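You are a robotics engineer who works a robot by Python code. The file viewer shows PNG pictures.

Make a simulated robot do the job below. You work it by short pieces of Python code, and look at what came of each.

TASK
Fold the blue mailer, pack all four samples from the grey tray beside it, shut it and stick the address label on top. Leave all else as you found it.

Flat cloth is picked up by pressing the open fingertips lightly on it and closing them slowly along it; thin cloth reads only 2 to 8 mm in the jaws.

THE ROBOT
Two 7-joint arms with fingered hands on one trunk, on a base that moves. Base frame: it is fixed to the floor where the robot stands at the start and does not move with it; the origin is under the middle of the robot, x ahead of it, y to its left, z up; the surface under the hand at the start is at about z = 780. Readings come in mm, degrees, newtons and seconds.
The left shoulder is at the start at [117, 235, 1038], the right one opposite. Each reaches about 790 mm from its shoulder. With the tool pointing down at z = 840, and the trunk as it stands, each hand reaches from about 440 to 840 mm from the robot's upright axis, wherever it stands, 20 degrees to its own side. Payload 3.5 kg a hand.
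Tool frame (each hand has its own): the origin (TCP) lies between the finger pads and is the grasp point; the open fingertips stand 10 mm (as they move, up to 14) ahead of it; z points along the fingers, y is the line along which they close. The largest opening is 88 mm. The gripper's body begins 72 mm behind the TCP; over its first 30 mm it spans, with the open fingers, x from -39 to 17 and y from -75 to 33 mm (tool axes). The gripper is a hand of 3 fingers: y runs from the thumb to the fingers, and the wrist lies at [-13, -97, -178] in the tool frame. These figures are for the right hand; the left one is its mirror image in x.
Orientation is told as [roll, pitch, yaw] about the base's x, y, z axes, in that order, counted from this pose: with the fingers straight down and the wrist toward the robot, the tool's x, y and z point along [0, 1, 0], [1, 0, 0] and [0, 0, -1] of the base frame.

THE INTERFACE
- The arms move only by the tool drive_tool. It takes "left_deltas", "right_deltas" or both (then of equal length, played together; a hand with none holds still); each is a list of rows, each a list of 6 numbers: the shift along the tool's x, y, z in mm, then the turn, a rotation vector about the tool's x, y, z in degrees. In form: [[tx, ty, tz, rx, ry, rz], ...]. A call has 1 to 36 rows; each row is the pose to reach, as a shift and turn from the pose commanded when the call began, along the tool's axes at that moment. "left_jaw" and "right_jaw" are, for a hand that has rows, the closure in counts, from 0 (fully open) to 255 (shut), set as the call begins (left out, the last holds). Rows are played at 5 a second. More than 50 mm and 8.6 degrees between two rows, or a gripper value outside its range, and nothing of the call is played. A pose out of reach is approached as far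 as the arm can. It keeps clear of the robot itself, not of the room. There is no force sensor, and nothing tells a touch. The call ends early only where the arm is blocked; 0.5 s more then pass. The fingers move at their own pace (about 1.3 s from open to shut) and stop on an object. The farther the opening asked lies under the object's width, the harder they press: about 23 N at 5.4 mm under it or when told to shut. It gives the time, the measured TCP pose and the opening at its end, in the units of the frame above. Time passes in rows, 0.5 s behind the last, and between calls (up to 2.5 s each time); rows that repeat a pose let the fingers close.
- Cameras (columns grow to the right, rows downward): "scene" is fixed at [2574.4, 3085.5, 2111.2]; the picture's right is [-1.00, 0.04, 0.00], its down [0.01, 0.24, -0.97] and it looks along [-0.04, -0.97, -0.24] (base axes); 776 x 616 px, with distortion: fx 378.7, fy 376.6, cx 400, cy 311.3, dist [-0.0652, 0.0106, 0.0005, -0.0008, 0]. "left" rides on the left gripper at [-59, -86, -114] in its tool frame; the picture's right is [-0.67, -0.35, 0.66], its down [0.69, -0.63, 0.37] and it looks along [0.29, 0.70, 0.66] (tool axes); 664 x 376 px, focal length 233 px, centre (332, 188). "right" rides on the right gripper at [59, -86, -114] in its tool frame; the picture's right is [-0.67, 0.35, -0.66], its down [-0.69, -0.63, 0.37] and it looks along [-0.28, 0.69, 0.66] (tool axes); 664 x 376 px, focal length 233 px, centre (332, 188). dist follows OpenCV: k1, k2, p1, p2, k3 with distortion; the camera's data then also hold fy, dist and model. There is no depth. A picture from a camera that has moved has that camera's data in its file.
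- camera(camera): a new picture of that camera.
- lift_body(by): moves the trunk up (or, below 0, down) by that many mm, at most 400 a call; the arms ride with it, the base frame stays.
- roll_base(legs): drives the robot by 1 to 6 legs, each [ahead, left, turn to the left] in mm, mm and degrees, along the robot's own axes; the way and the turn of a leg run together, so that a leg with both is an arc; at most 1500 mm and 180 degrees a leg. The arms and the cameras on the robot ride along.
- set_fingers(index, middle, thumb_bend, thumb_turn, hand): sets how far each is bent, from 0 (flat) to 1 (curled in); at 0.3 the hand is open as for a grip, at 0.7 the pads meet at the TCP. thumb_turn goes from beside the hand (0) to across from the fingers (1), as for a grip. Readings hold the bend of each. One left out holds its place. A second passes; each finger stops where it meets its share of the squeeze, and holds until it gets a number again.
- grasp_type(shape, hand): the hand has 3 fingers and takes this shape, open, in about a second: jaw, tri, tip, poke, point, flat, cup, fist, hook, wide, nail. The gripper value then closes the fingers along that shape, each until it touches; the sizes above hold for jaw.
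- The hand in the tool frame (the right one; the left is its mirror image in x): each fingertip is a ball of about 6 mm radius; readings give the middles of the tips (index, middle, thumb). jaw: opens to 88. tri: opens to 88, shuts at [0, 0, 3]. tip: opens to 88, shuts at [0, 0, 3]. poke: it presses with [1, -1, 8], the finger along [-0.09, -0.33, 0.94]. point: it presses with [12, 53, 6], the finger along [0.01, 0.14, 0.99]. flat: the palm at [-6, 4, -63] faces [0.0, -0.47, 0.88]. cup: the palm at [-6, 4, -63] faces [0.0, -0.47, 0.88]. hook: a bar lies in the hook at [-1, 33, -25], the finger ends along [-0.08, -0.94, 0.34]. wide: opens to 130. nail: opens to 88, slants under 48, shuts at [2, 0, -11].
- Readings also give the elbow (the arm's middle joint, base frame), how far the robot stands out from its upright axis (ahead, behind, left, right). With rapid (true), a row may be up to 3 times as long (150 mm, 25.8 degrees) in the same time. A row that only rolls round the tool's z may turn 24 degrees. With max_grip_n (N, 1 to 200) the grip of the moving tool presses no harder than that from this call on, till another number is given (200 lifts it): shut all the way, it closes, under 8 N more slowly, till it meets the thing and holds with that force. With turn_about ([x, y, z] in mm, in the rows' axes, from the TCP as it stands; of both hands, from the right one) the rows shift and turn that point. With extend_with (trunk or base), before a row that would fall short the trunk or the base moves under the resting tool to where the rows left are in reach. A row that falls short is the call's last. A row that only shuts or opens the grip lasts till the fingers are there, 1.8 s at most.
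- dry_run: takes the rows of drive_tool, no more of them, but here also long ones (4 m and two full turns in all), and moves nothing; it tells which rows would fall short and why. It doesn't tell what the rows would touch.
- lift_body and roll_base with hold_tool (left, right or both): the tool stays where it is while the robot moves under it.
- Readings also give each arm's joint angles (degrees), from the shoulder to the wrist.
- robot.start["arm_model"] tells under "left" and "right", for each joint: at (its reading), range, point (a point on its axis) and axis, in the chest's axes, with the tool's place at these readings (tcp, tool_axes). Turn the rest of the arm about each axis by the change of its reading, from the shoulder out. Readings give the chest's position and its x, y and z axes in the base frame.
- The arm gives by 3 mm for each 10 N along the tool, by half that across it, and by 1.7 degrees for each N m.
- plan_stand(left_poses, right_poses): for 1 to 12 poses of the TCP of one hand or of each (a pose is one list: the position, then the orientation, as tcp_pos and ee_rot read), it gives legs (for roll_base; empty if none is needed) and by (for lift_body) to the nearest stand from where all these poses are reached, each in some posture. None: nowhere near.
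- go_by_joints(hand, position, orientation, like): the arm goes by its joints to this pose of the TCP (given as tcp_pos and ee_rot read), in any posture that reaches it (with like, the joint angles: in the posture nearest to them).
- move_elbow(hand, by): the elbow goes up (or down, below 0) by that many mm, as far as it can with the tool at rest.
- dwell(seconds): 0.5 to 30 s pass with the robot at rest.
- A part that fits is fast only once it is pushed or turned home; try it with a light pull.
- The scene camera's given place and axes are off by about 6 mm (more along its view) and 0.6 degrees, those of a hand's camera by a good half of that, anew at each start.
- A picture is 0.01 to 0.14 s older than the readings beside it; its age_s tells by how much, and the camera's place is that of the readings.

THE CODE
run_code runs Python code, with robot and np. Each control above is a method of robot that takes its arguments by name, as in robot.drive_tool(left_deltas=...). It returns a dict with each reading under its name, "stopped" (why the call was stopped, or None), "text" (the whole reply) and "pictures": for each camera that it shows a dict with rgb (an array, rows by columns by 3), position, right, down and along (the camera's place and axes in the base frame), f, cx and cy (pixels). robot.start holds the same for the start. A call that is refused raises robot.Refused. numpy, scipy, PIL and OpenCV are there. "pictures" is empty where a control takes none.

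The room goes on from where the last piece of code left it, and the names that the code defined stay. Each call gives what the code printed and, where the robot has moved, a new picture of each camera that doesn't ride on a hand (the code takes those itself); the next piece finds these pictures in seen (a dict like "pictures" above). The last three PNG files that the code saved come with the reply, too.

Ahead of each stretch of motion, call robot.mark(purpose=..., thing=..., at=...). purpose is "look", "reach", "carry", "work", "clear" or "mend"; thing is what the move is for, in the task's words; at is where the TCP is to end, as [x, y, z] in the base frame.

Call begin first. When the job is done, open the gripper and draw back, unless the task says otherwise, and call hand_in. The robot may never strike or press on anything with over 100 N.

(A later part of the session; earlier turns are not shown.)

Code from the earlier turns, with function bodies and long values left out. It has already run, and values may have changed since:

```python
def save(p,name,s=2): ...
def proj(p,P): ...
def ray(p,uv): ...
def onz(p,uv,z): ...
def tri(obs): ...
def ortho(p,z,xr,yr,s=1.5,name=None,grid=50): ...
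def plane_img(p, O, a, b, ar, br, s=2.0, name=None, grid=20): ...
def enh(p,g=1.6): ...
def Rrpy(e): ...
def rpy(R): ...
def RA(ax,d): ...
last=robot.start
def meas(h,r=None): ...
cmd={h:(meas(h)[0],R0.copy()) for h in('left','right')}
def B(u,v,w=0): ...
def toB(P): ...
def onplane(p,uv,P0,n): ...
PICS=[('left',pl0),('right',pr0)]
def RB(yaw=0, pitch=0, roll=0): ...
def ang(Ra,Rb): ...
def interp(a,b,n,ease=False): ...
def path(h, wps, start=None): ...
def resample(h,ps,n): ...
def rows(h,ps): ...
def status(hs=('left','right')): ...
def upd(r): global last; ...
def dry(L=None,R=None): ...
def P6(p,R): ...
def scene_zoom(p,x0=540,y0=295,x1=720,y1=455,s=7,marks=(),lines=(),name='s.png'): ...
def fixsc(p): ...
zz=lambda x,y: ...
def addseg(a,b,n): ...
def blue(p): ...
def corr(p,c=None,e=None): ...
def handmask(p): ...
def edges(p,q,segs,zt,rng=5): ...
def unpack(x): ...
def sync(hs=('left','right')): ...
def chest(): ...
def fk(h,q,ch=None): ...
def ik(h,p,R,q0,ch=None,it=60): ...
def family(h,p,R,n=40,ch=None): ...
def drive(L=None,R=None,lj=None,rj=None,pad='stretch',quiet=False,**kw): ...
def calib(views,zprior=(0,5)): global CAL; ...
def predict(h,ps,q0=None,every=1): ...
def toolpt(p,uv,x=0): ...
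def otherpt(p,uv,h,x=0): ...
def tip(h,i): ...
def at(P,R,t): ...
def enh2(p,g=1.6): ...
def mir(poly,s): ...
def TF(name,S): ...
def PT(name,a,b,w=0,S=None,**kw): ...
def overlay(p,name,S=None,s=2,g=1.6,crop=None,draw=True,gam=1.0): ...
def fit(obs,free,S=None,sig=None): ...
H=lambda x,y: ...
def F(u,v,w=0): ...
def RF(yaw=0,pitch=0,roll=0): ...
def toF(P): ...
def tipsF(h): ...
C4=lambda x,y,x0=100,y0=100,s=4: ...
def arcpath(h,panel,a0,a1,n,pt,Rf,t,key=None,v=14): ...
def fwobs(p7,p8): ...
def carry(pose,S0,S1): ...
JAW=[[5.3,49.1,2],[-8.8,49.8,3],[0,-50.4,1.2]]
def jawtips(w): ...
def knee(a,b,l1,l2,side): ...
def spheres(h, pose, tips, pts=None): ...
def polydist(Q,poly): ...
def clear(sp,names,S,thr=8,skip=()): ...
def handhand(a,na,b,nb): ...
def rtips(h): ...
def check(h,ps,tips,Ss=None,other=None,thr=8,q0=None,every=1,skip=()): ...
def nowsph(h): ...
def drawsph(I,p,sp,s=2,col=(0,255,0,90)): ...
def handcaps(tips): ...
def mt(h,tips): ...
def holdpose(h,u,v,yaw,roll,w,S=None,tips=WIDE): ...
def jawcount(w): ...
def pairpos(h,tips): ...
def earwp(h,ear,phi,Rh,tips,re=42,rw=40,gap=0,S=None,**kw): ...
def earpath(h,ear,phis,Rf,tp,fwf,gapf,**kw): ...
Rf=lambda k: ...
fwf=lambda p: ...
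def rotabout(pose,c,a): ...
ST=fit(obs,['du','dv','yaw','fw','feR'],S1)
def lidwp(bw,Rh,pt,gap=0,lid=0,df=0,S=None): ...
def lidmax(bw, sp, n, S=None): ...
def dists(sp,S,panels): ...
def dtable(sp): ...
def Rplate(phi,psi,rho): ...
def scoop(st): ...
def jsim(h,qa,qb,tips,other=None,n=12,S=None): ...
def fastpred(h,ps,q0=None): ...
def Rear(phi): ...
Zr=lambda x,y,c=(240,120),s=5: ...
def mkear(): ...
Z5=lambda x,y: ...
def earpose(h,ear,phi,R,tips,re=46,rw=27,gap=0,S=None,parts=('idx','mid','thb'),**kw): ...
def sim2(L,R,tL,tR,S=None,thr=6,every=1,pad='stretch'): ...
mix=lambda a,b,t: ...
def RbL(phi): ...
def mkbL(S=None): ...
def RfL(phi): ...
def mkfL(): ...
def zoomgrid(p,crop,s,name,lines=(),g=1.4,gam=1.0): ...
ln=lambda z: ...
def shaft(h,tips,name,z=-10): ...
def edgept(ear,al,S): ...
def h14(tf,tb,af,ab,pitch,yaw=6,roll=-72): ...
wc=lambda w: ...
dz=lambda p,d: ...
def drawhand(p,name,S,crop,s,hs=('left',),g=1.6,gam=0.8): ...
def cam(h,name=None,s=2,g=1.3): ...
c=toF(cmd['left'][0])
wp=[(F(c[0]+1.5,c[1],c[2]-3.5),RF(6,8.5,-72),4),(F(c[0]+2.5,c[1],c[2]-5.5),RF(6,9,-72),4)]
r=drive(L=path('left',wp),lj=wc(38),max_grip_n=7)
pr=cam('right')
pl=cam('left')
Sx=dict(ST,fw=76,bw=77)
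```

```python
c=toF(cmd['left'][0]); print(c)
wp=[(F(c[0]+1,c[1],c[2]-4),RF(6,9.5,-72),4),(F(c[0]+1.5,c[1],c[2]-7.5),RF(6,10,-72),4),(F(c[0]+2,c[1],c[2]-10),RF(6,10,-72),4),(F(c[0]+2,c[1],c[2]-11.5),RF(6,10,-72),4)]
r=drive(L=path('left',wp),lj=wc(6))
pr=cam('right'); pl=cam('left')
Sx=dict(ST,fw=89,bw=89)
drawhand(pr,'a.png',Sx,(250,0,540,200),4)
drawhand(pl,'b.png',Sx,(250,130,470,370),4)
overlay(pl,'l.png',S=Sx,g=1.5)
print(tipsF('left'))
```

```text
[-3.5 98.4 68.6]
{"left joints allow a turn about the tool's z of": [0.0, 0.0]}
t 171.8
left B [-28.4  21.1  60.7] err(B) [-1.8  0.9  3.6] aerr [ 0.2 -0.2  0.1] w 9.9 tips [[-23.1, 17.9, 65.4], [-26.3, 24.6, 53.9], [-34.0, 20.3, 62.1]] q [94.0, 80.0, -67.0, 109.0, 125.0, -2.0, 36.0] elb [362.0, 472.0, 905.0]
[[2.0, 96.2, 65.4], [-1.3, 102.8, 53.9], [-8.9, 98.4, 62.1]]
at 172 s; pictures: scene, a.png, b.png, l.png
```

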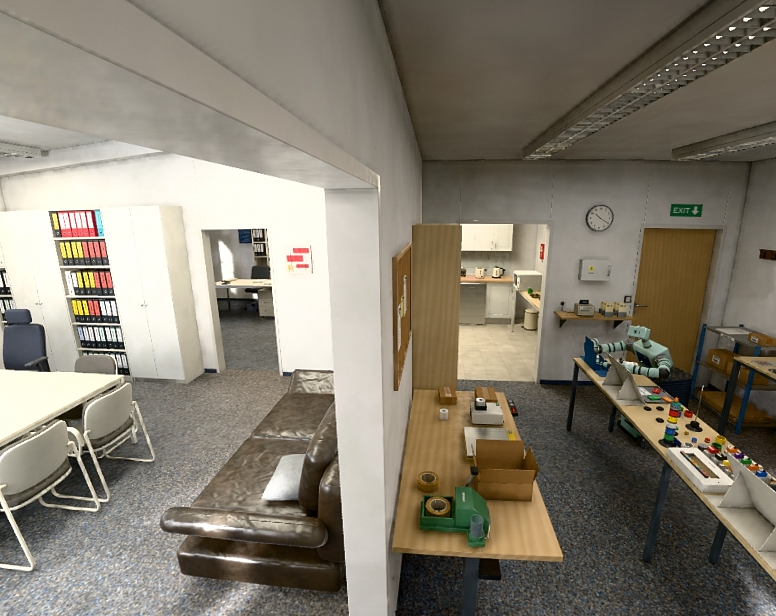

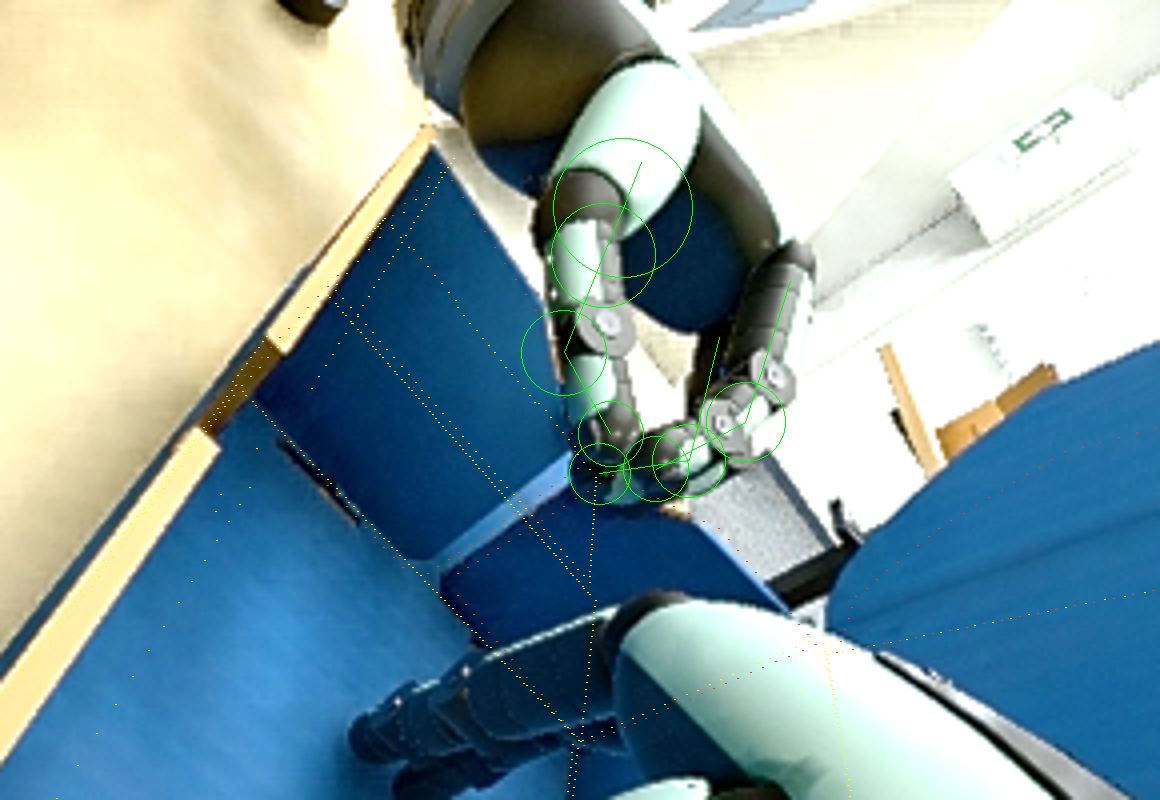

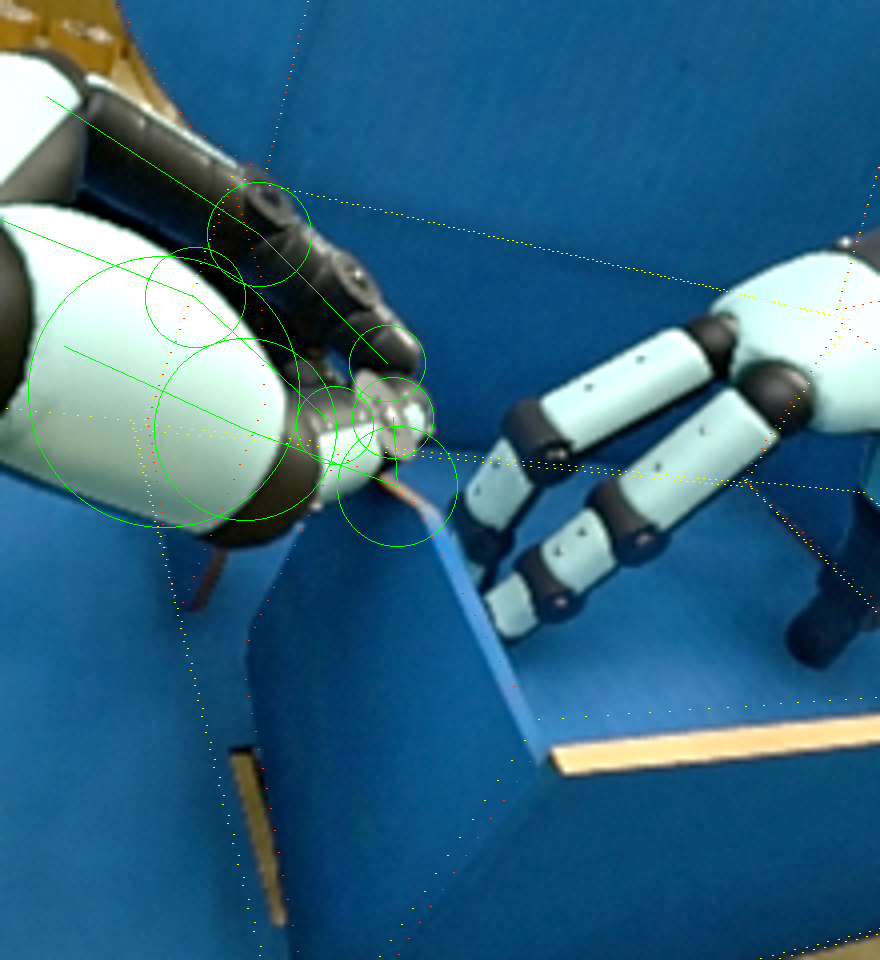

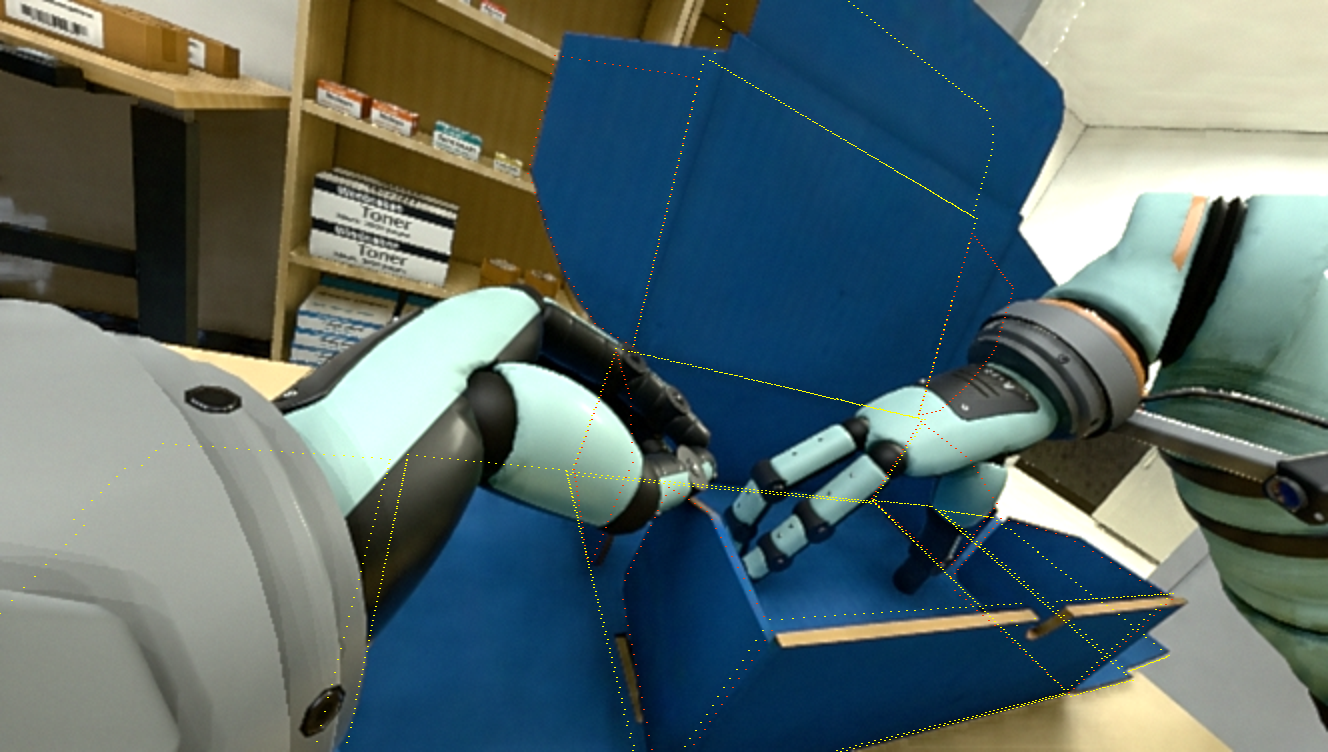

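```python
ST.update(fw=88.,bw=90.,lid=-10.,feL=95.,beL=94.,beR=90.,feR=98.)
def rollpose(h,side,ow,ts,iw,s,R,tips,u=0,S=None,parts=('idx','mid'),g0=45):
    sv=1 if side=='L' else -1; S=dict(S or ST,**{'ow'+side:ow,'ts'+side:ts,'iw'+side:iw}); k='iw'+side
    Re,t=TF(k,S); n=-Re[:,2]; c0=t+Re@np.array([u,sv*(186+s),-2]); tc=mt(h,tips)[:2].mean(0)
    for g in np.arange(g0,0,-0.25):
        p=at(c0+n*g,R,tc); sp,nm=spheres(h,(p,R),tips)
        if dists(sp,S,[k])[k][np.isin(nm,parts)].min()<=0: break
    return (p,R),S,g
T42=jawtips(42)
Vf=TF('floor',ST)[0][:,1]
qr=np.array(last['right_joint angles'],float)
for ori in [(10,10,62),(30,15,72),(45,15,78),(60,15,84),(90,20,90),(90,30,90),(45,25,75)]:
    R=Rplate(*ori); w,S,g=rollpose('right','R',0,0,0,52,R,T42)
    q,em=fastpred('right',path('right',[(F(0,-200,120),RF(84,20,0)),w]))
    print(ori,np.round(rpy(R)),'g',g,toF(w[0]),q.round(),round(em,1),'elb',fk('right',q)[2][3].round(),'wr',toF(fk('right',q)[2][5]))
```

```text
(10, 10, 62) [ 60. -10.   2.] g 31.5 [ -26.1 -244.2  -35.1] [ 29.  56.  12. 113. 110. -56.  43.] 0.0 elb [ 220. -480.  710.] wr [-104.7 -421.5   24.4]
(30, 15, 72) [ 64. -29.   9.] g 30.75 [ -23.2 -246.9  -43.1] [ 32.  41.  18. 104. 127. -65.  10.] 0.0 elb [ 225. -427.  656.] wr [ -86.9 -439.1  -30.4]
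(45, 15, 78) [ 63. -43.  12.] g 28.75 [ -19.5 -247.2  -46.9] [ 35.  33.  21.  96. 138. -74.  -8.] 0.0 elb [ 239. -395.  636.] wr [ -70.7 -442.7  -63.4]
(60, 15, 84) [ 60. -57.  20.] g 25.75 [ -14.4 -247.4  -48.5] [ 41.  31.  22.  87. 150. -86. -22.] 0.0 elb [ 264. -377.  635.] wr [ -43.4 -444.5  -86.6]
(90, 20, 90) [ -0. -70.  81.] g 28.75 [  -1.8 -249.7  -54.9] [  52.   30.   25.   71.  162. -115.  -36.] 0.1 elb [ 321. -362.  657.] wr [  10.8 -449.9  -85.1]
(90, 30, 90) [ -0. -60.  81.] g 34.75 [  -1.9 -253.7  -58.5] [  51.   38.   18.   74.  159. -109.  -39.] 0.1 elb [ 315. -396.  675.] wr [  10.7 -456.2  -53.5]
(45, 25, 75) [ 52. -40.  25.] g 34.75 [ -18.2 -251.3  -51.4] [ 38.  41.  18.  94. 139. -79.  -7.] 0.0 elb [ 255. -420.  660.] wr [ -51.9 -450.8  -37.3]
at 172 s; pictures: none, as the robot has not moved
```

```python
stg=[(0,0,0,54,Rplate(42,15,77),42),(10,2,1,53,Rplate(48,19,80),42),(22,5,3,51,Rplate(57,26,83),42),(38,13,11,48,Rplate(70,36,87),42),(55,22,19,44,RF(88,44,2),42),(72,27,23,40,RF(90,38,0),42),
(89,27,23,37,RF(90,34,0),42),(90,37,34,35,RF(90,31,0),42),(90,46,44,34,RF(90,28,0),42),(90,57,55,34,RF(90,18,0),39),(90,68,64,34,RF(90,9,0),33),(90,81,69,34,RF(90,4,0),26),(90,88,77,34,RF(90,2,0),18),(90,90,90,34,RF(90,0,0),9)]
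PR=[];SR=[]
for ow,ts,iw,s,R,o in stg:
    w,S,g=rollpose('right','R',ow,ts,iw,s,R,jawtips(o)); PR.append(w); SR.append(S)
    print((ow,ts,iw),'g',g,'tcp',toF(w[0]),'fing',toF(w[0]+w[1]@pairpos('right',jawtips(o))),'thumb',toF(w[0]+w[1]@np.array(jawtips(o)[2])))
hr=cmd['right']; p0=toF(PR[0][0])
out=path('right',[(hr[0]+[0,0,30],None,30),(F(-3,-25,85),RF(84,4,0),40),(F(-5,-140,100),RF(72,18,12),50),(F(-12,-260,60),Rplate(58,28,80),50),(F(p0[0],-292,-10),PR[0][1],45),(F(p0[0],-282,p0[2]-2),None,30),(PR[0][0],None,18)])
print(len(out))
q=check('right',out,lambda i:mix(JAW,T42,i/3),other=nowsph('left'),thr=12,every=2)
q=check('right',PR,lambda i:jawtips(stg[i][5]),SR,other=nowsph('left'),thr=5,q0=q)
```

```text
(0, 0, 0) g 26.25 tcp [ -20.4 -249.1  -43.3] fing [   0.  -240.   -28.2] thumb [ -40.2 -254.2  -61.8]
(10, 2, 1) g 19.5 tcp [ -18.1 -252.   -12.6] fing [  -0.  -241.1    4.1] thumb [ -35.7 -259.   -32.6]
(22, 5, 3) g 15.0 tcp [ -14.3 -246.5   21. ] fing [   0.  -232.5   39. ] thumb [ -28.1 -256.6   -0.7]
(38, 13, 11) g 7.5 tcp [  -8.7 -217.1   66.1] fing [   0.  -199.3   84.2] thumb [ -16.7 -231.6   43.9]
(55, 22, 19) g 6.5 tcp [  -2.5 -176.1   89. ] fing [   0.  -155.   105.5] thumb [  -3.2 -194.4   68.3]
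(72, 27, 23) g 6.75 tcp [  -1.9 -139.9   93.8] fing [  -0.  -117.1  108.1] thumb [  -1.8 -160.2   75.2]
(89, 27, 23) g 6.75 tcp [  -1.9 -110.9   90.4] fing [ -0.  -87.2 103. ] thumb [  -1.9 -132.5   73.2]
(90, 37, 34) g 6.5 tcp [  -1.8 -101.6   79.4] fing [  0.  -77.2  90.8] thumb [  -1.8 -124.    63.4]
(90, 46, 44) g 6.5 tcp [ -1.8 -98.1  69.1] fing [  0.  -73.2  79.2] thumb [  -1.8 -121.3   54.3]
(90, 57, 55) g 6.5 tcp [ -1.8 -97.   59.8] fing [  0.  -72.1  65. ] thumb [  -1.8 -121.    49.7]
(90, 68, 64) g 6.5 tcp [ -1.9 -98.1  51.9] fing [ -0.  -75.7  52.6] thumb [  -1.9 -120.5   46. ]
(90, 81, 69) g 6.5 tcp [  -1.9 -101.1   44.3] fing [ -0.  -82.1  42.7] thumb [  -1.9 -120.4   40.5]
(90, 88, 77) g 6.5 tcp [  -1.9 -104.4   39.2] fing [ -0.  -89.5  36.8] thumb [  -1.9 -119.9   36. ]
(90, 90, 90) g 6.5 tcp [  -1.9 -108.4   36.4] fing [ -0.  -98.   33.5] thumb [  -1.9 -119.5   33.6]
19
0 [99, 38, -32, 82, 114, -104, 16]  ez 843 {} (44.2, 'mid', 'idx')
2 [103, 41, -30, 82, 121, -107, 17]  ez 871 {} (76.1, 'idx', 'idx')
4 [91, 52, -19, 90, 128, -101, 18]  ez 844 {} (161.5, 'idx', 'idx')
6 [77, 57, -6, 94, 133, -95, 14]  ez 808 {} (221.2, 'idx', 'idx')
8 [63, 55, 6, 95, 137, -89, 7]  ez 762 {} (262.7, 'idx', 'idx')
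10 [53, 50, 17, 94, 143, -86, 0]  ez 720 {} (306.0, 'idx', 'idx')
12 [44, 45, 23, 95, 145, -82, -1]  ez 685 {} (340.1, 'idx', 'idx')
14 [35, 40, 26, 97, 142, -76, 0]  ez 657 {} (368.9, 'idx', 'idx')
16 [34, 36, 24, 94, 141, -78, -4]  ez 644 {} (365.9, 'idx', 'idx')
18 [35, 34, 22, 98, 135, -73, -3]  ez 637 {'idx-iwR': -0.1, 'mid-iwR': 8.5} (333.6, 'idx', 'idx')
0 [35, 34, 22, 98, 135, -73, -3]  ez 637 {'idx-iwR': -0.1} (333.6, 'idx', 'idx')
1 [40, 37, 22, 95, 141, -79, -4]  ez 652 {'idx-iwR': -0.1} (328.3, 'idx', 'idx')
2 [47, 42, 20, 92, 147, -86, -6]  ez 678 {'idx-iwR': -0.2, 'mid-iwR': 4.2} (316.1, 'idx', 'idx')
3 [58, 47, 14, 89, 148, -93, -7]  ez 719 {'idx-iwR': -0.0, 'mid-iwR': 2.0} (283.0, 'mid', 'idx')
4 [68, 47, 8, 90, 142, -97, -12]  ez 749 {'idx-iwR': 0.2, 'mid-iwR': -0.2} (241.1, 'mid', 'idx')
5 [74, 47, 2, 91, 136, -96, -9]  ez 767 {'idx-iwR': 0.5, 'mid-iwR': -0.0} (204.3, 'mid', 'idx')
6 [78, 45, -3, 91, 132, -96, -6]  ez 777 {'idx-iwR': 0.5, 'mid-iwR': -0.0} (174.0, 'mid', 'idx')
7 [79, 45, -5, 91, 130, -96, -5]  ez 779 {'idx-iwR': 0.2, 'mid-iwR': -0.2} (162.0, 'mid', 'idx')
8 [80, 45, -7, 91, 129, -97, -5]  ez 781 {'thb-owR': 2.3, 'idx-iwR': 0.1, 'mid-iwR': -0.1} (156.7, 'mid', 'idx')
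9 [85, 47, -14, 90, 128, -102, 1]  ez 807 {'thb-owR': 2.0, 'idx-iwR': 0.1, 'mid-iwR': -0.1} (150.8, 'mid', 'idx')
10 [90, 49, -21, 88, 129, -107, 5]  ez 829 {'thb-owR': 1.5, 'idx-iwR': 0.0, 'mid-iwR': -0.0} (146.3, 'mid', 'idx')
11 [92, 49, -24, 88, 129, -110, 7]  ez 838 {'thb-owR': 1.4, 'idx-iwR': -0.0, 'mid-iwR': 0.0} (148.3, 'mid', 'idx')
12 [92, 50, -26, 88, 129, -111, 8]  ez 840 {'idx-feR': 3.4, 'thb-beR': 4.9, 'thb-owR': 0.9, 'idx-iwR': -0.1, 'mid-iwR': 0.1} (153.8, 'mid', 'idx')
13 [93, 50, -27, 87, 129, -112, 8]  ez 844 {'idx-feR': -5.0, 'thb-beR': 4.5, 'mid-beR': 3.5, 'thb-owR': 0.5, 'idx-iwR': -0.0, 'mid-iwR': 0.0} (160.9, 'mid', 'idx')
at 172 s; pictures: none, as the robot has not moved
```

```python
c=toF(cmd['left'][0])
Lp=path('left',[(F(c[0],c[1],c[2]-2.2),RF(6,12,-72),1.2)])
r=dry(R=out)
robot.mark(purpose='reach',thing='blue mailer: right side flap',at=[float(x) for x in PR[0][0]])
r=drive(L=Lp,R=out,rj=jawcount(42),pad='hold')
pr=cam('right'); pl=cam('left')
overlay(pr,'r.png',g=1.4); overlay(pl,'l.png',g=1.5)
print(tipsF('left'),tipsF('right'))
```

```text
every row is in reach
right fingertips at the last pose, as now bent (base frame): [[624.0, -239.0, 774.0], [634.0, -243.0, 764.0], [554.0, -257.0, 708.0]]
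{"left joints allow a turn about the tool's z of": [0.0, 0.0], "right joints allow a turn about the tool's z of": [160.0, -50.0]}
t 178.5
left B [-27.4  19.7  61.1] err(B) [-0.8 -0.5  6.2] aerr [ 0.2 -0.6  0.1] w 4.5 tips [[-19.4, 16.6, 66.4], [-23.8, 22.6, 52.8], [-31.3, 16.9, 62.2]] q [89.0, 79.0, -61.0, 109.0, 124.0, -2.0, 34.0] elb [362.0, 476.0, 893.0]
right B [ -48.5 -329.3  -45. ] err(B) [ 0.3 -2.1 -1.7] aerr [ 0.  -0.1  0.2] w 41.3 tips [[-32.2, -318.1, -25.4], [-23.5, -322.0, -34.2], [-67.9, -334.1, -61.9]] q [35.0, 33.0, 23.0, 98.0, 136.0, -75.0, -3.0] elb [237.0, -394.0, 638.0]
[[5.6, 95.0, 66.4], [1.3, 100.8, 52.8], [-6.2, 95.1, 62.2]] [[-3.8, -239.9, -25.4], [4.9, -243.7, -34.2], [-39.3, -256.3, -61.9]]
at 179 s; pictures: scene, r.png, l.png
```

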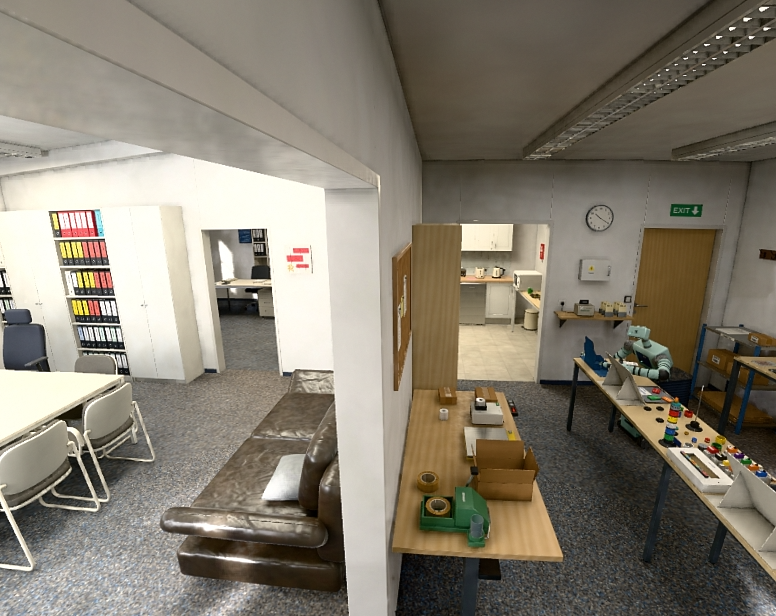

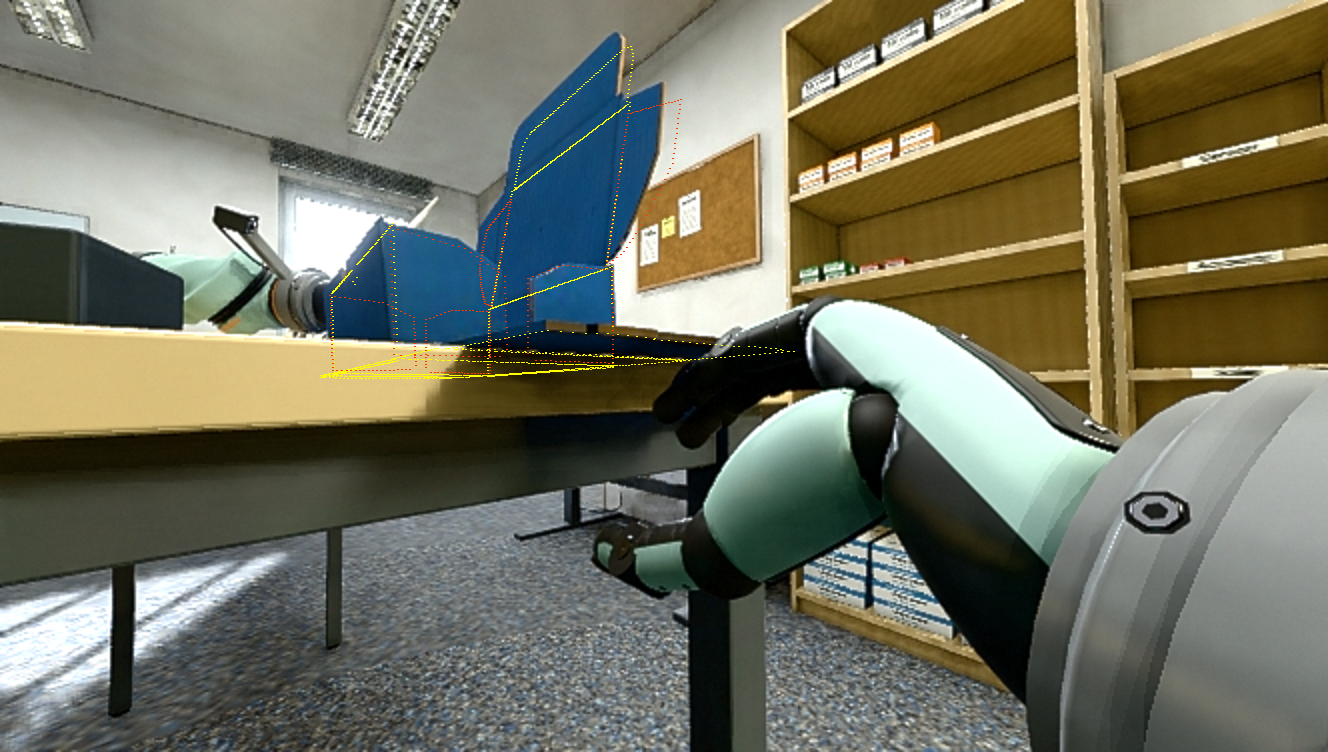

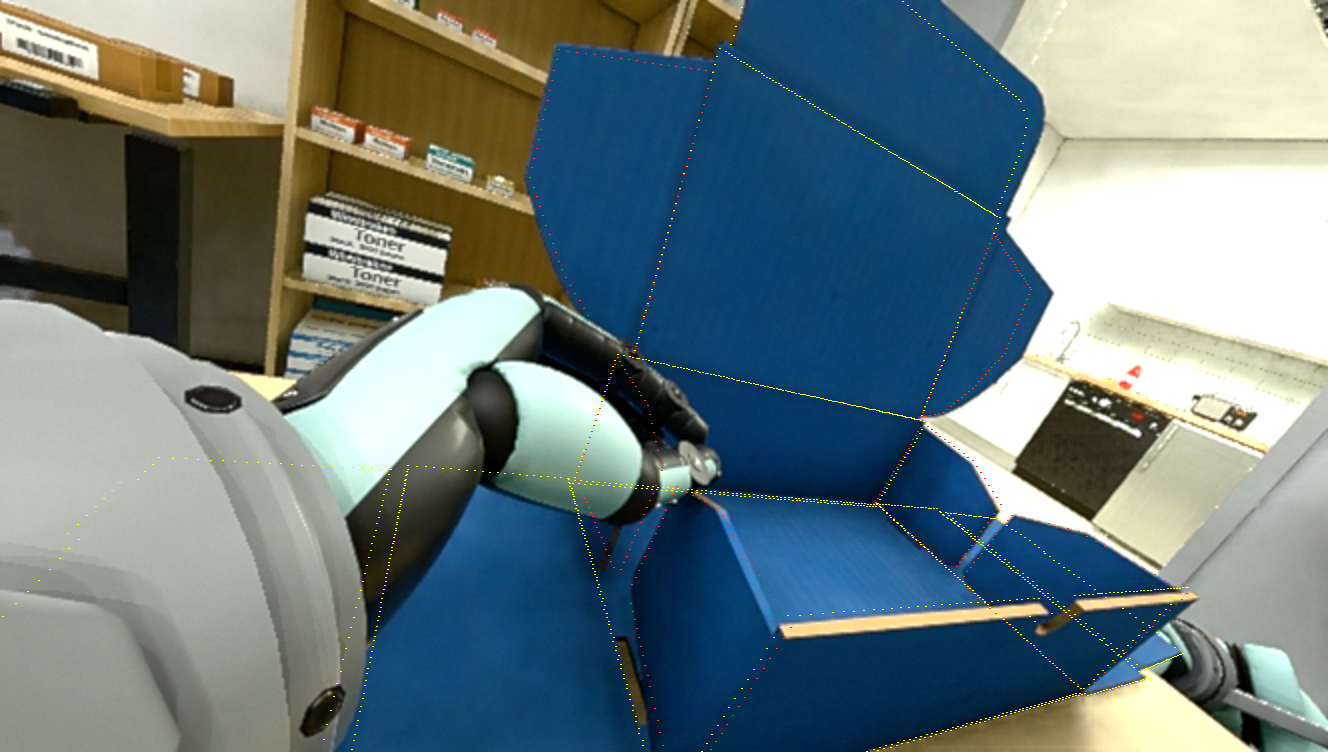

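```python
robot.mark(purpose='work',thing='blue mailer: roll the right side wall over the ears',at=[float(x) for x in PR[-1][0]])
r=drive(R=path('right',[(p,R,22) for p,R in PR[1:5]]))
pr=cam('right'); pl=cam('left')
overlay(pr,'r.png',S=SR[4],g=1.4); overlay(pl,'l.png',S=SR[4],g=1.5)
status(['left'])
```

```text
{"right joints allow a turn about the tool's z of": [160.0, -30.0]}
t 181.0
right B [ -29.4 -254.3   87.7] err(B) [ 0.9  0.1 -1.3] aerr [ 0.3 -0.3  0.2] w 41.9 tips [[-33.2, -232.3, 104.4], [-20.3, -233.6, 104.5], [-30.9, -271.7, 68.3]] q [68.0, 46.0, 10.0, 91.0, 142.0, -98.0, -11.0] elb [381.0, -402.0, 746.0]
left B [-27.3  19.2  61.3] err(B) [-0.8 -1.   6.4] aerr [ 0.2 -0.7 -0.1] w 4.4 tips [[-19.4, 16.1, 66.6], [-23.3, 22.8, 53.5], [-31.2, 16.4, 62.4]] q [89.0, 79.0, -62.0, 109.0, 124.0, -2.0, 34.0] elb [362.0, 476.0, 893.0]
at 181 s; pictures: scene, r.png, l.png
```

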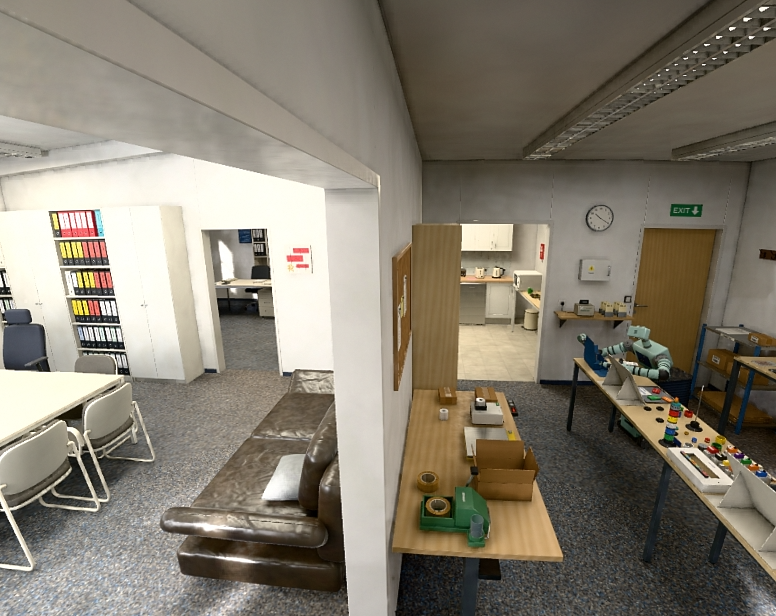

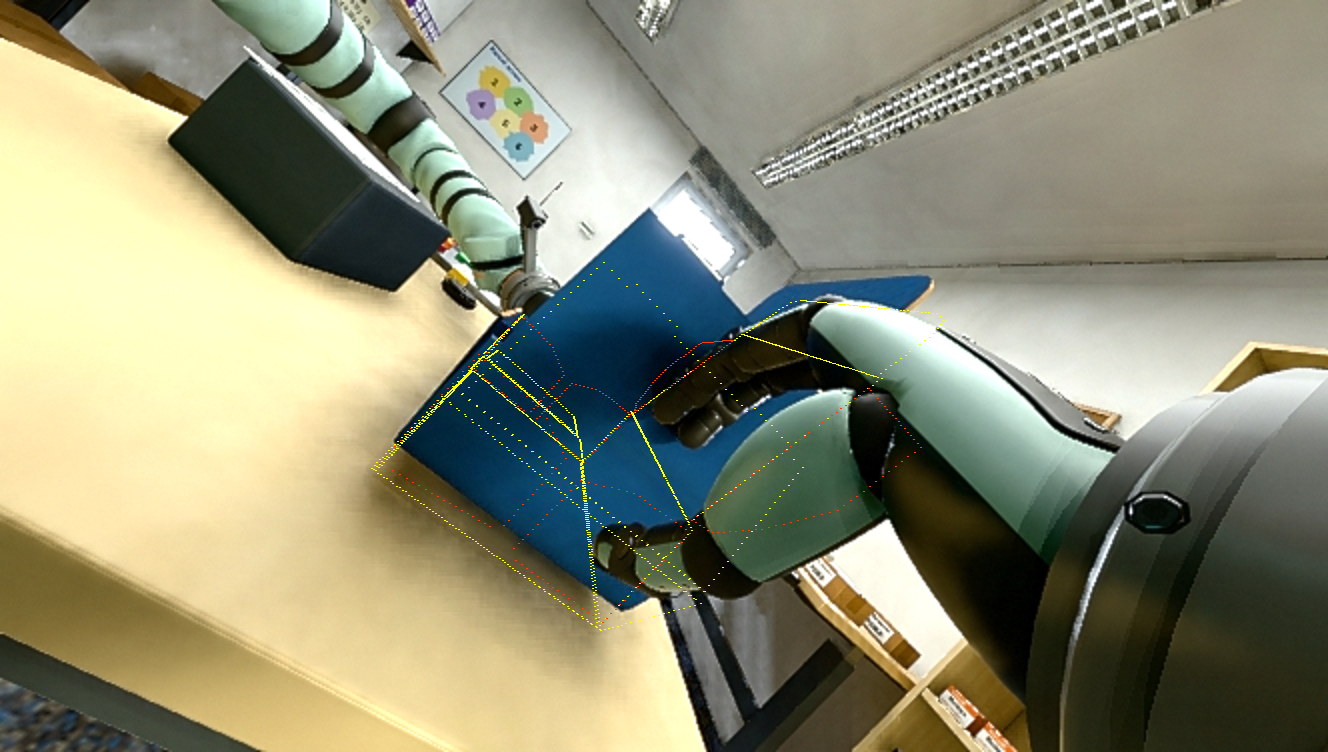

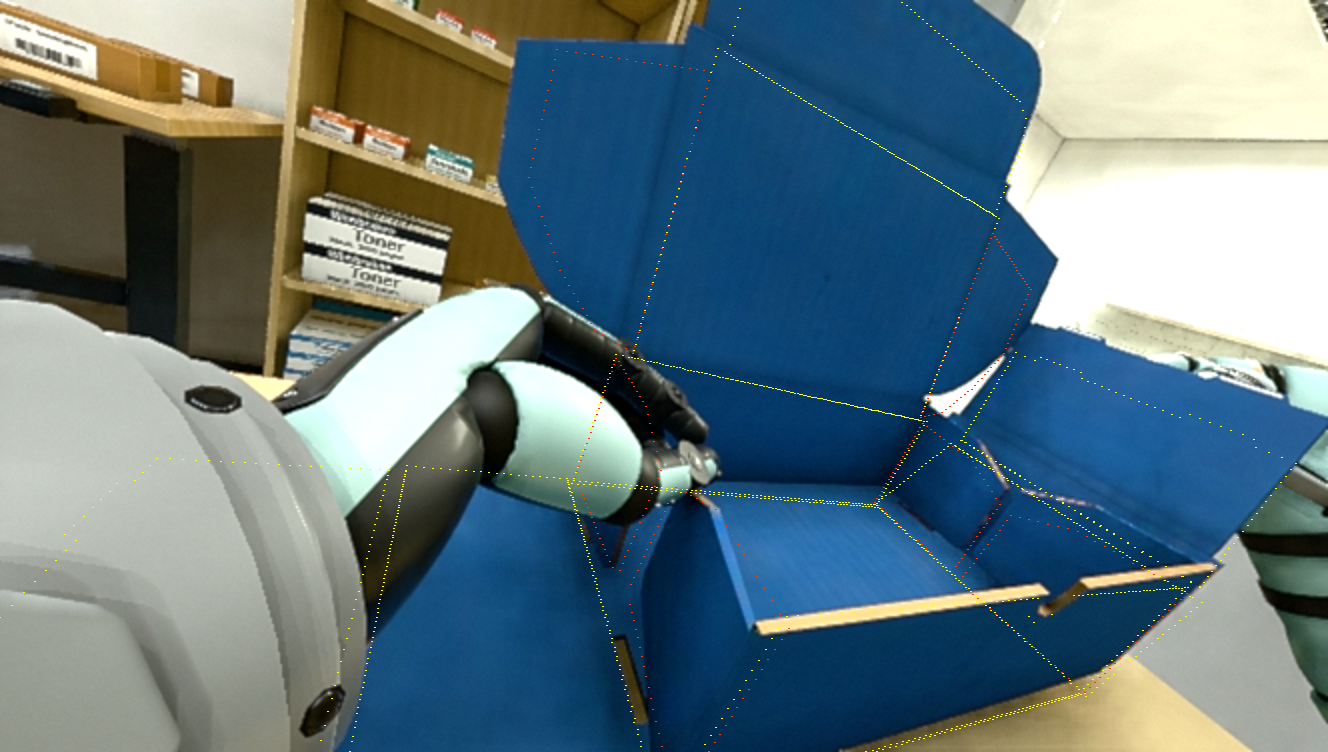

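```python
up=lambda w,d,dv=0:(w[0]+np.array([0,0,d])+Vf*dv,w[1])
wp=[(*up(PR[5],17),25),(*up(PR[6],17,8),25),(*up(PR[7],8,8),14),(*up(PR[8],0,4),10)]
r=drive(R=path('right',wp))
pr=cam('right'); pl=cam('left')
overlay(pr,'r.png',S=SR[8],g=1.4); overlay(pl,'l.png',S=SR[8],g=1.5)
status(['left'])
```

```text
{"right joints allow a turn about the tool's z of": [180.0, -50.0]}
t 183.0
right B [ -29.7 -171.6   70.5] err(B) [-0.9  0.7  1.4] aerr [ 0.  -0.   0.3] w 45.6 tips [[-34.1, -145.9, 80.3], [-21.0, -145.6, 81.3], [-29.8, -196.6, 54.1]] q [80.0, 44.0, -6.0, 92.0, 128.0, -98.0, -3.0] elb [425.0, -368.0, 780.0]
left B [-27.6  20.1  61.1] err(B) [-1.  -0.1  6.2] aerr [ 0.2 -0.7 -0.1] w 4.4 tips [[-19.6, 17.0, 66.4], [-23.1, 22.3, 52.8], [-31.2, 17.9, 63.3]] q [89.0, 79.0, -61.0, 109.0, 124.0, -2.0, 34.0] elb [363.0, 471.0, 889.0]
at 183 s; pictures: scene, r.png, l.png
```

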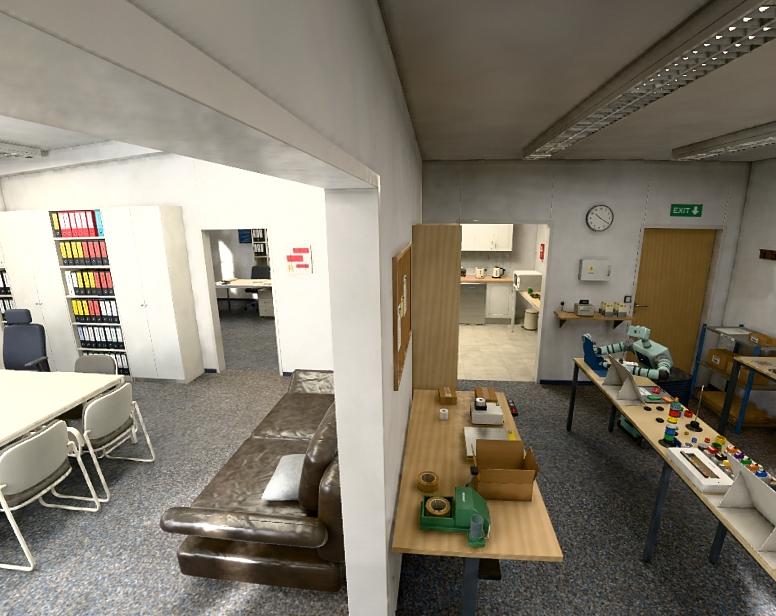

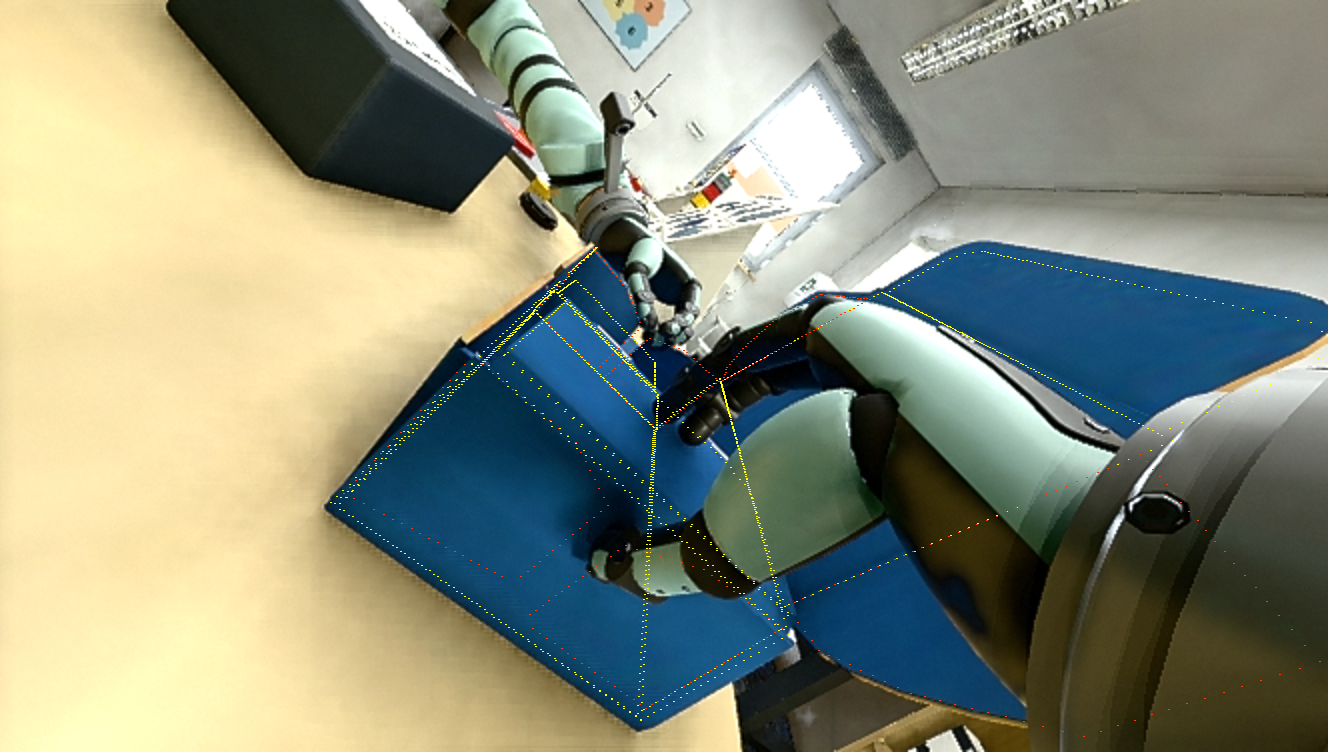

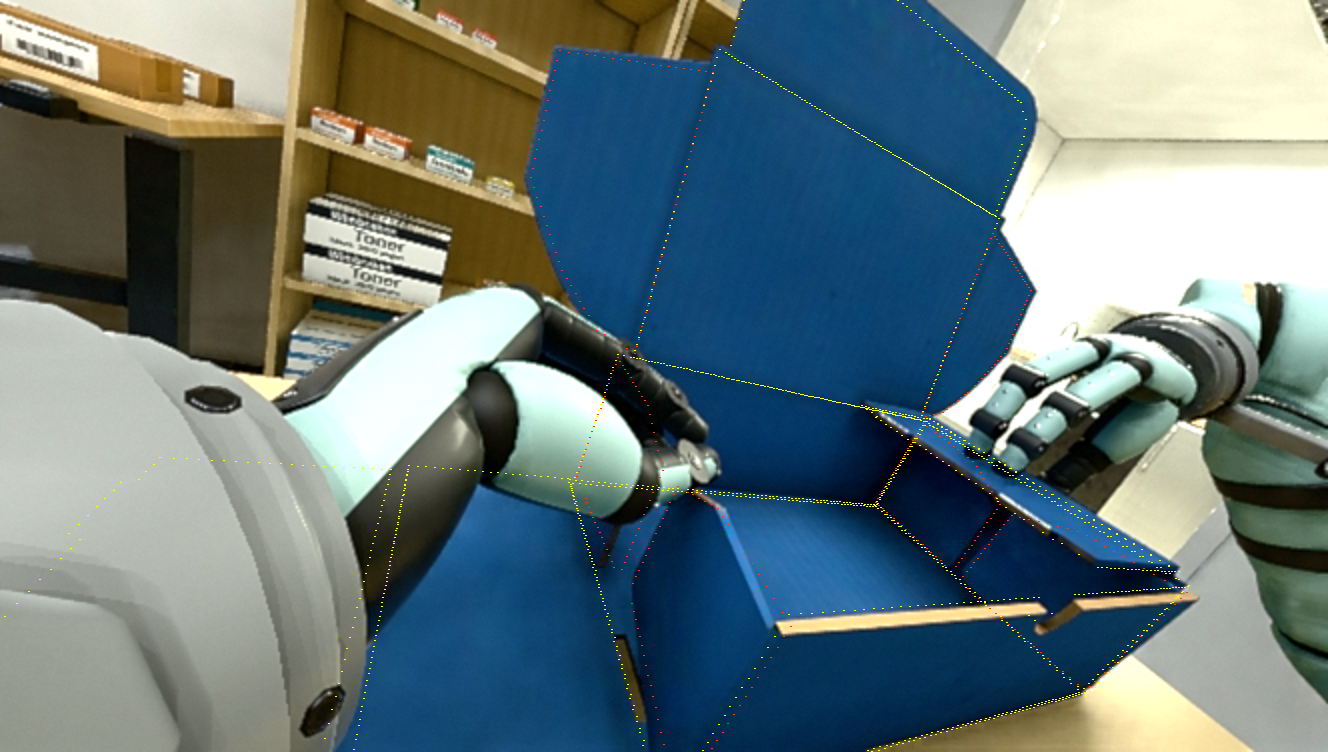

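```python
wp=[(*up(PR[9],0,3),6),(*up(PR[10],-1,2),6)]
r=drive(R=path('right',wp),rj=jawcount(34))
pr=cam('right'); pl=cam('left')
overlay(pr,'r.png',S=SR[10],g=1.6); overlay(pl,'l.png',S=SR[10],g=1.8,crop=(400,170,664,376),s=5)
print(tipsF('right'))
```

```text
{"right joints allow a turn about the tool's z of": [170.0, -40.0]}
t 184.1
right B [ -29.7 -173.5   53.1] err(B) [-0.9  0.8  2.2] aerr [ 0.2 -0.   0.1] w 40.1 tips [[-34.0, -146.0, 54.1], [-20.6, -148.1, 53.9], [-30.2, -198.7, 47.2]] q [90.0, 49.0, -20.0, 90.0, 129.0, -108.0, 6.0] elb [439.0, -371.0, 826.0]
[[-7.3, -67.8, 54.1], [6.1, -69.8, 53.9], [-2.9, -120.5, 47.2]]
at 184 s; pictures: scene, r.png, l.png
```

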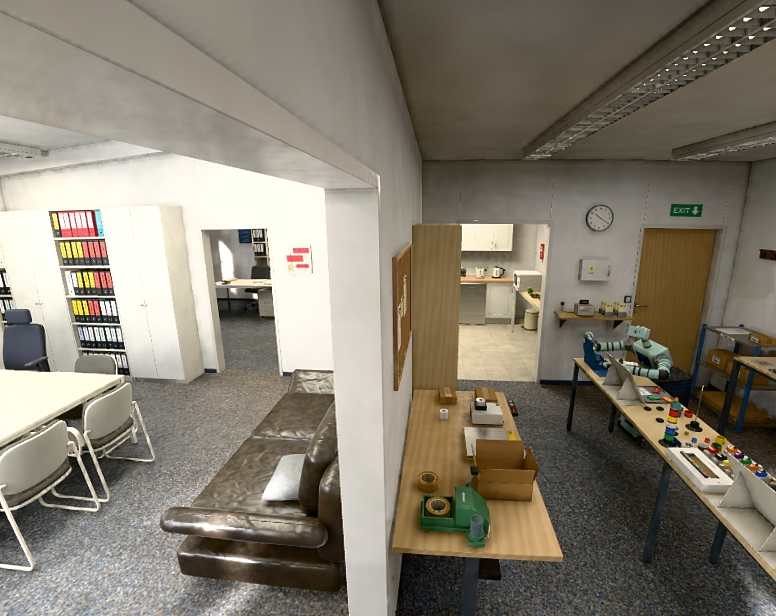

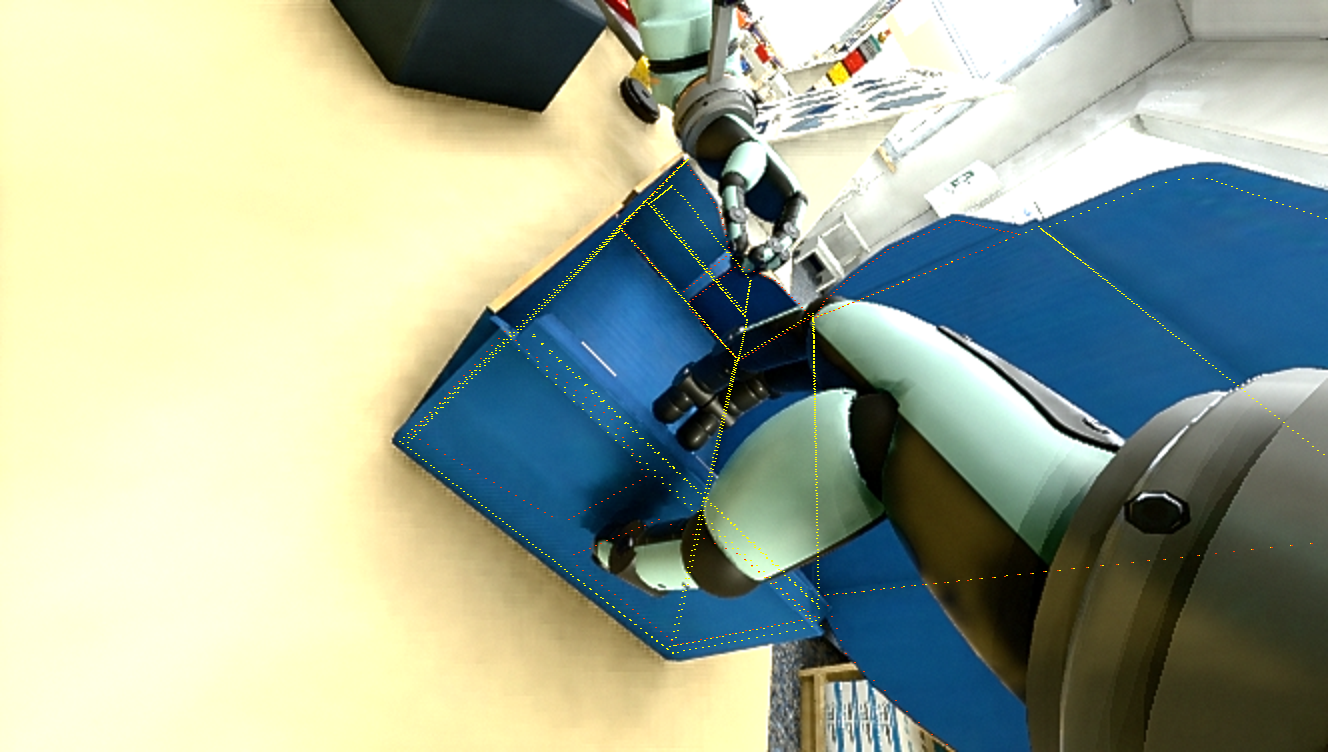

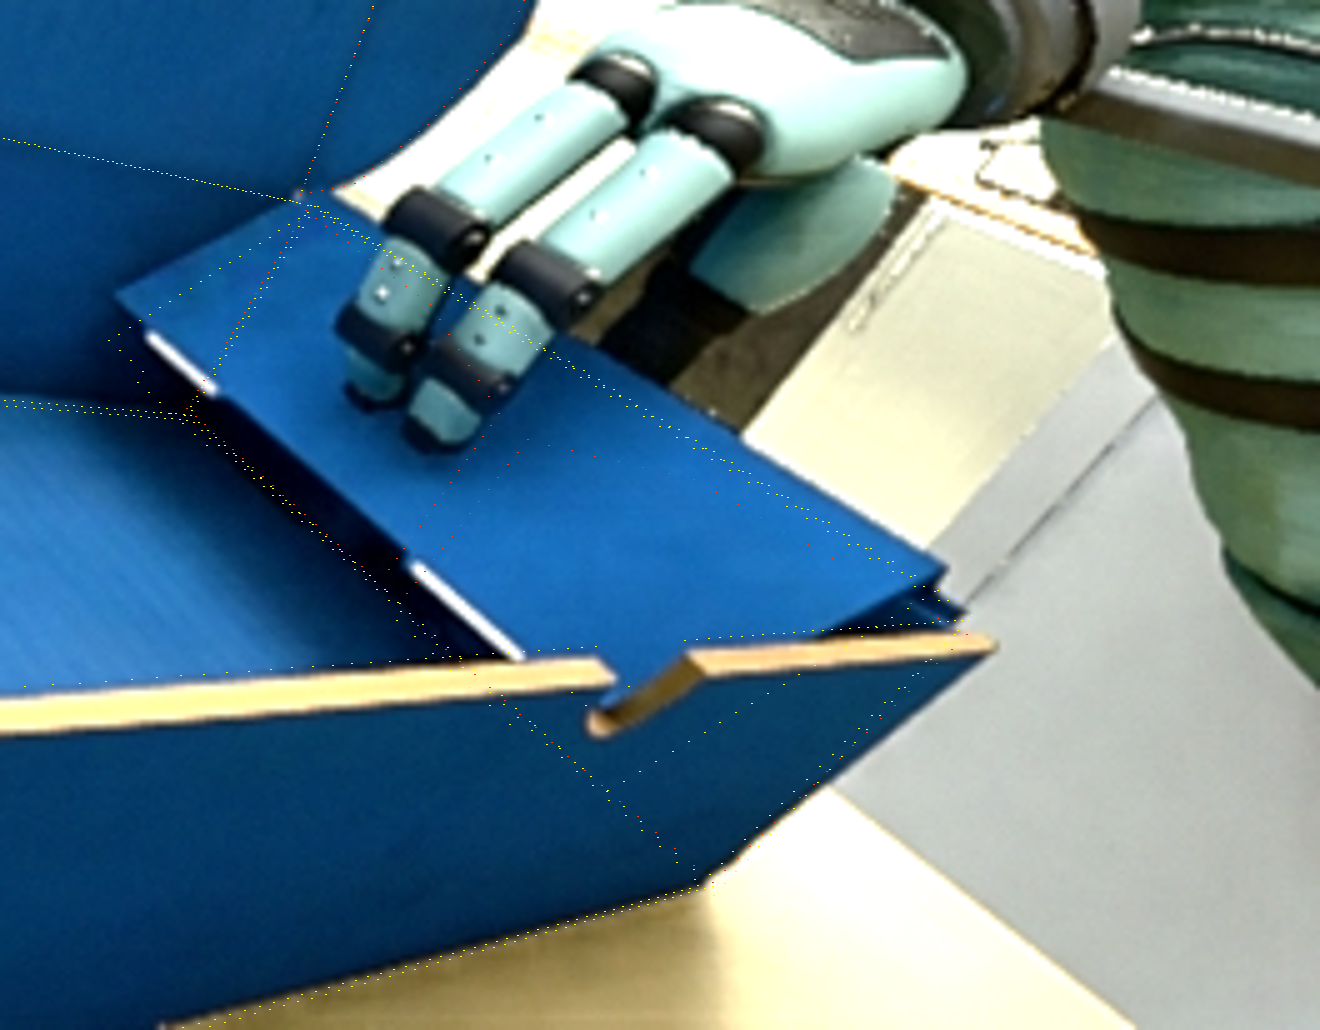

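```python
wp=[(*up(PR[11],-2,2),6),(*up(PR[12],-3,1),5)]
r=drive(R=path('right',wp),rj=jawcount(17))
pr=cam('right'); pl=cam('left')
overlay(pr,'r.png',S=SR[12],g=1.8,crop=(170,40,450,330),s=3.5); overlay(pl,'l.png',S=SR[12],g=2.2,crop=(400,170,664,376),s=5)
print(tipsF('right'))
```

```text
{"right joints allow a turn about the tool's z of": [170.0, -40.0]}
t 187.8
right B [ -29.3 -182.6   37.6] err(B) [-0.4 -0.9  1.4] aerr [-0.1  0.  -0. ] w 25.6 tips [[-33.8, -164.2, 35.3], [-19.3, -163.4, 35.5], [-30.1, -197.6, 34.7]] q [92.0, 50.0, -25.0, 89.0, 129.0, -111.0, 9.0] elb [439.0, -369.0, 838.0]
[[-6.9, -86.0, 35.3], [7.6, -85.1, 35.5], [-2.9, -119.3, 34.7]]
at 188 s; pictures: scene, r.png, l.png
```

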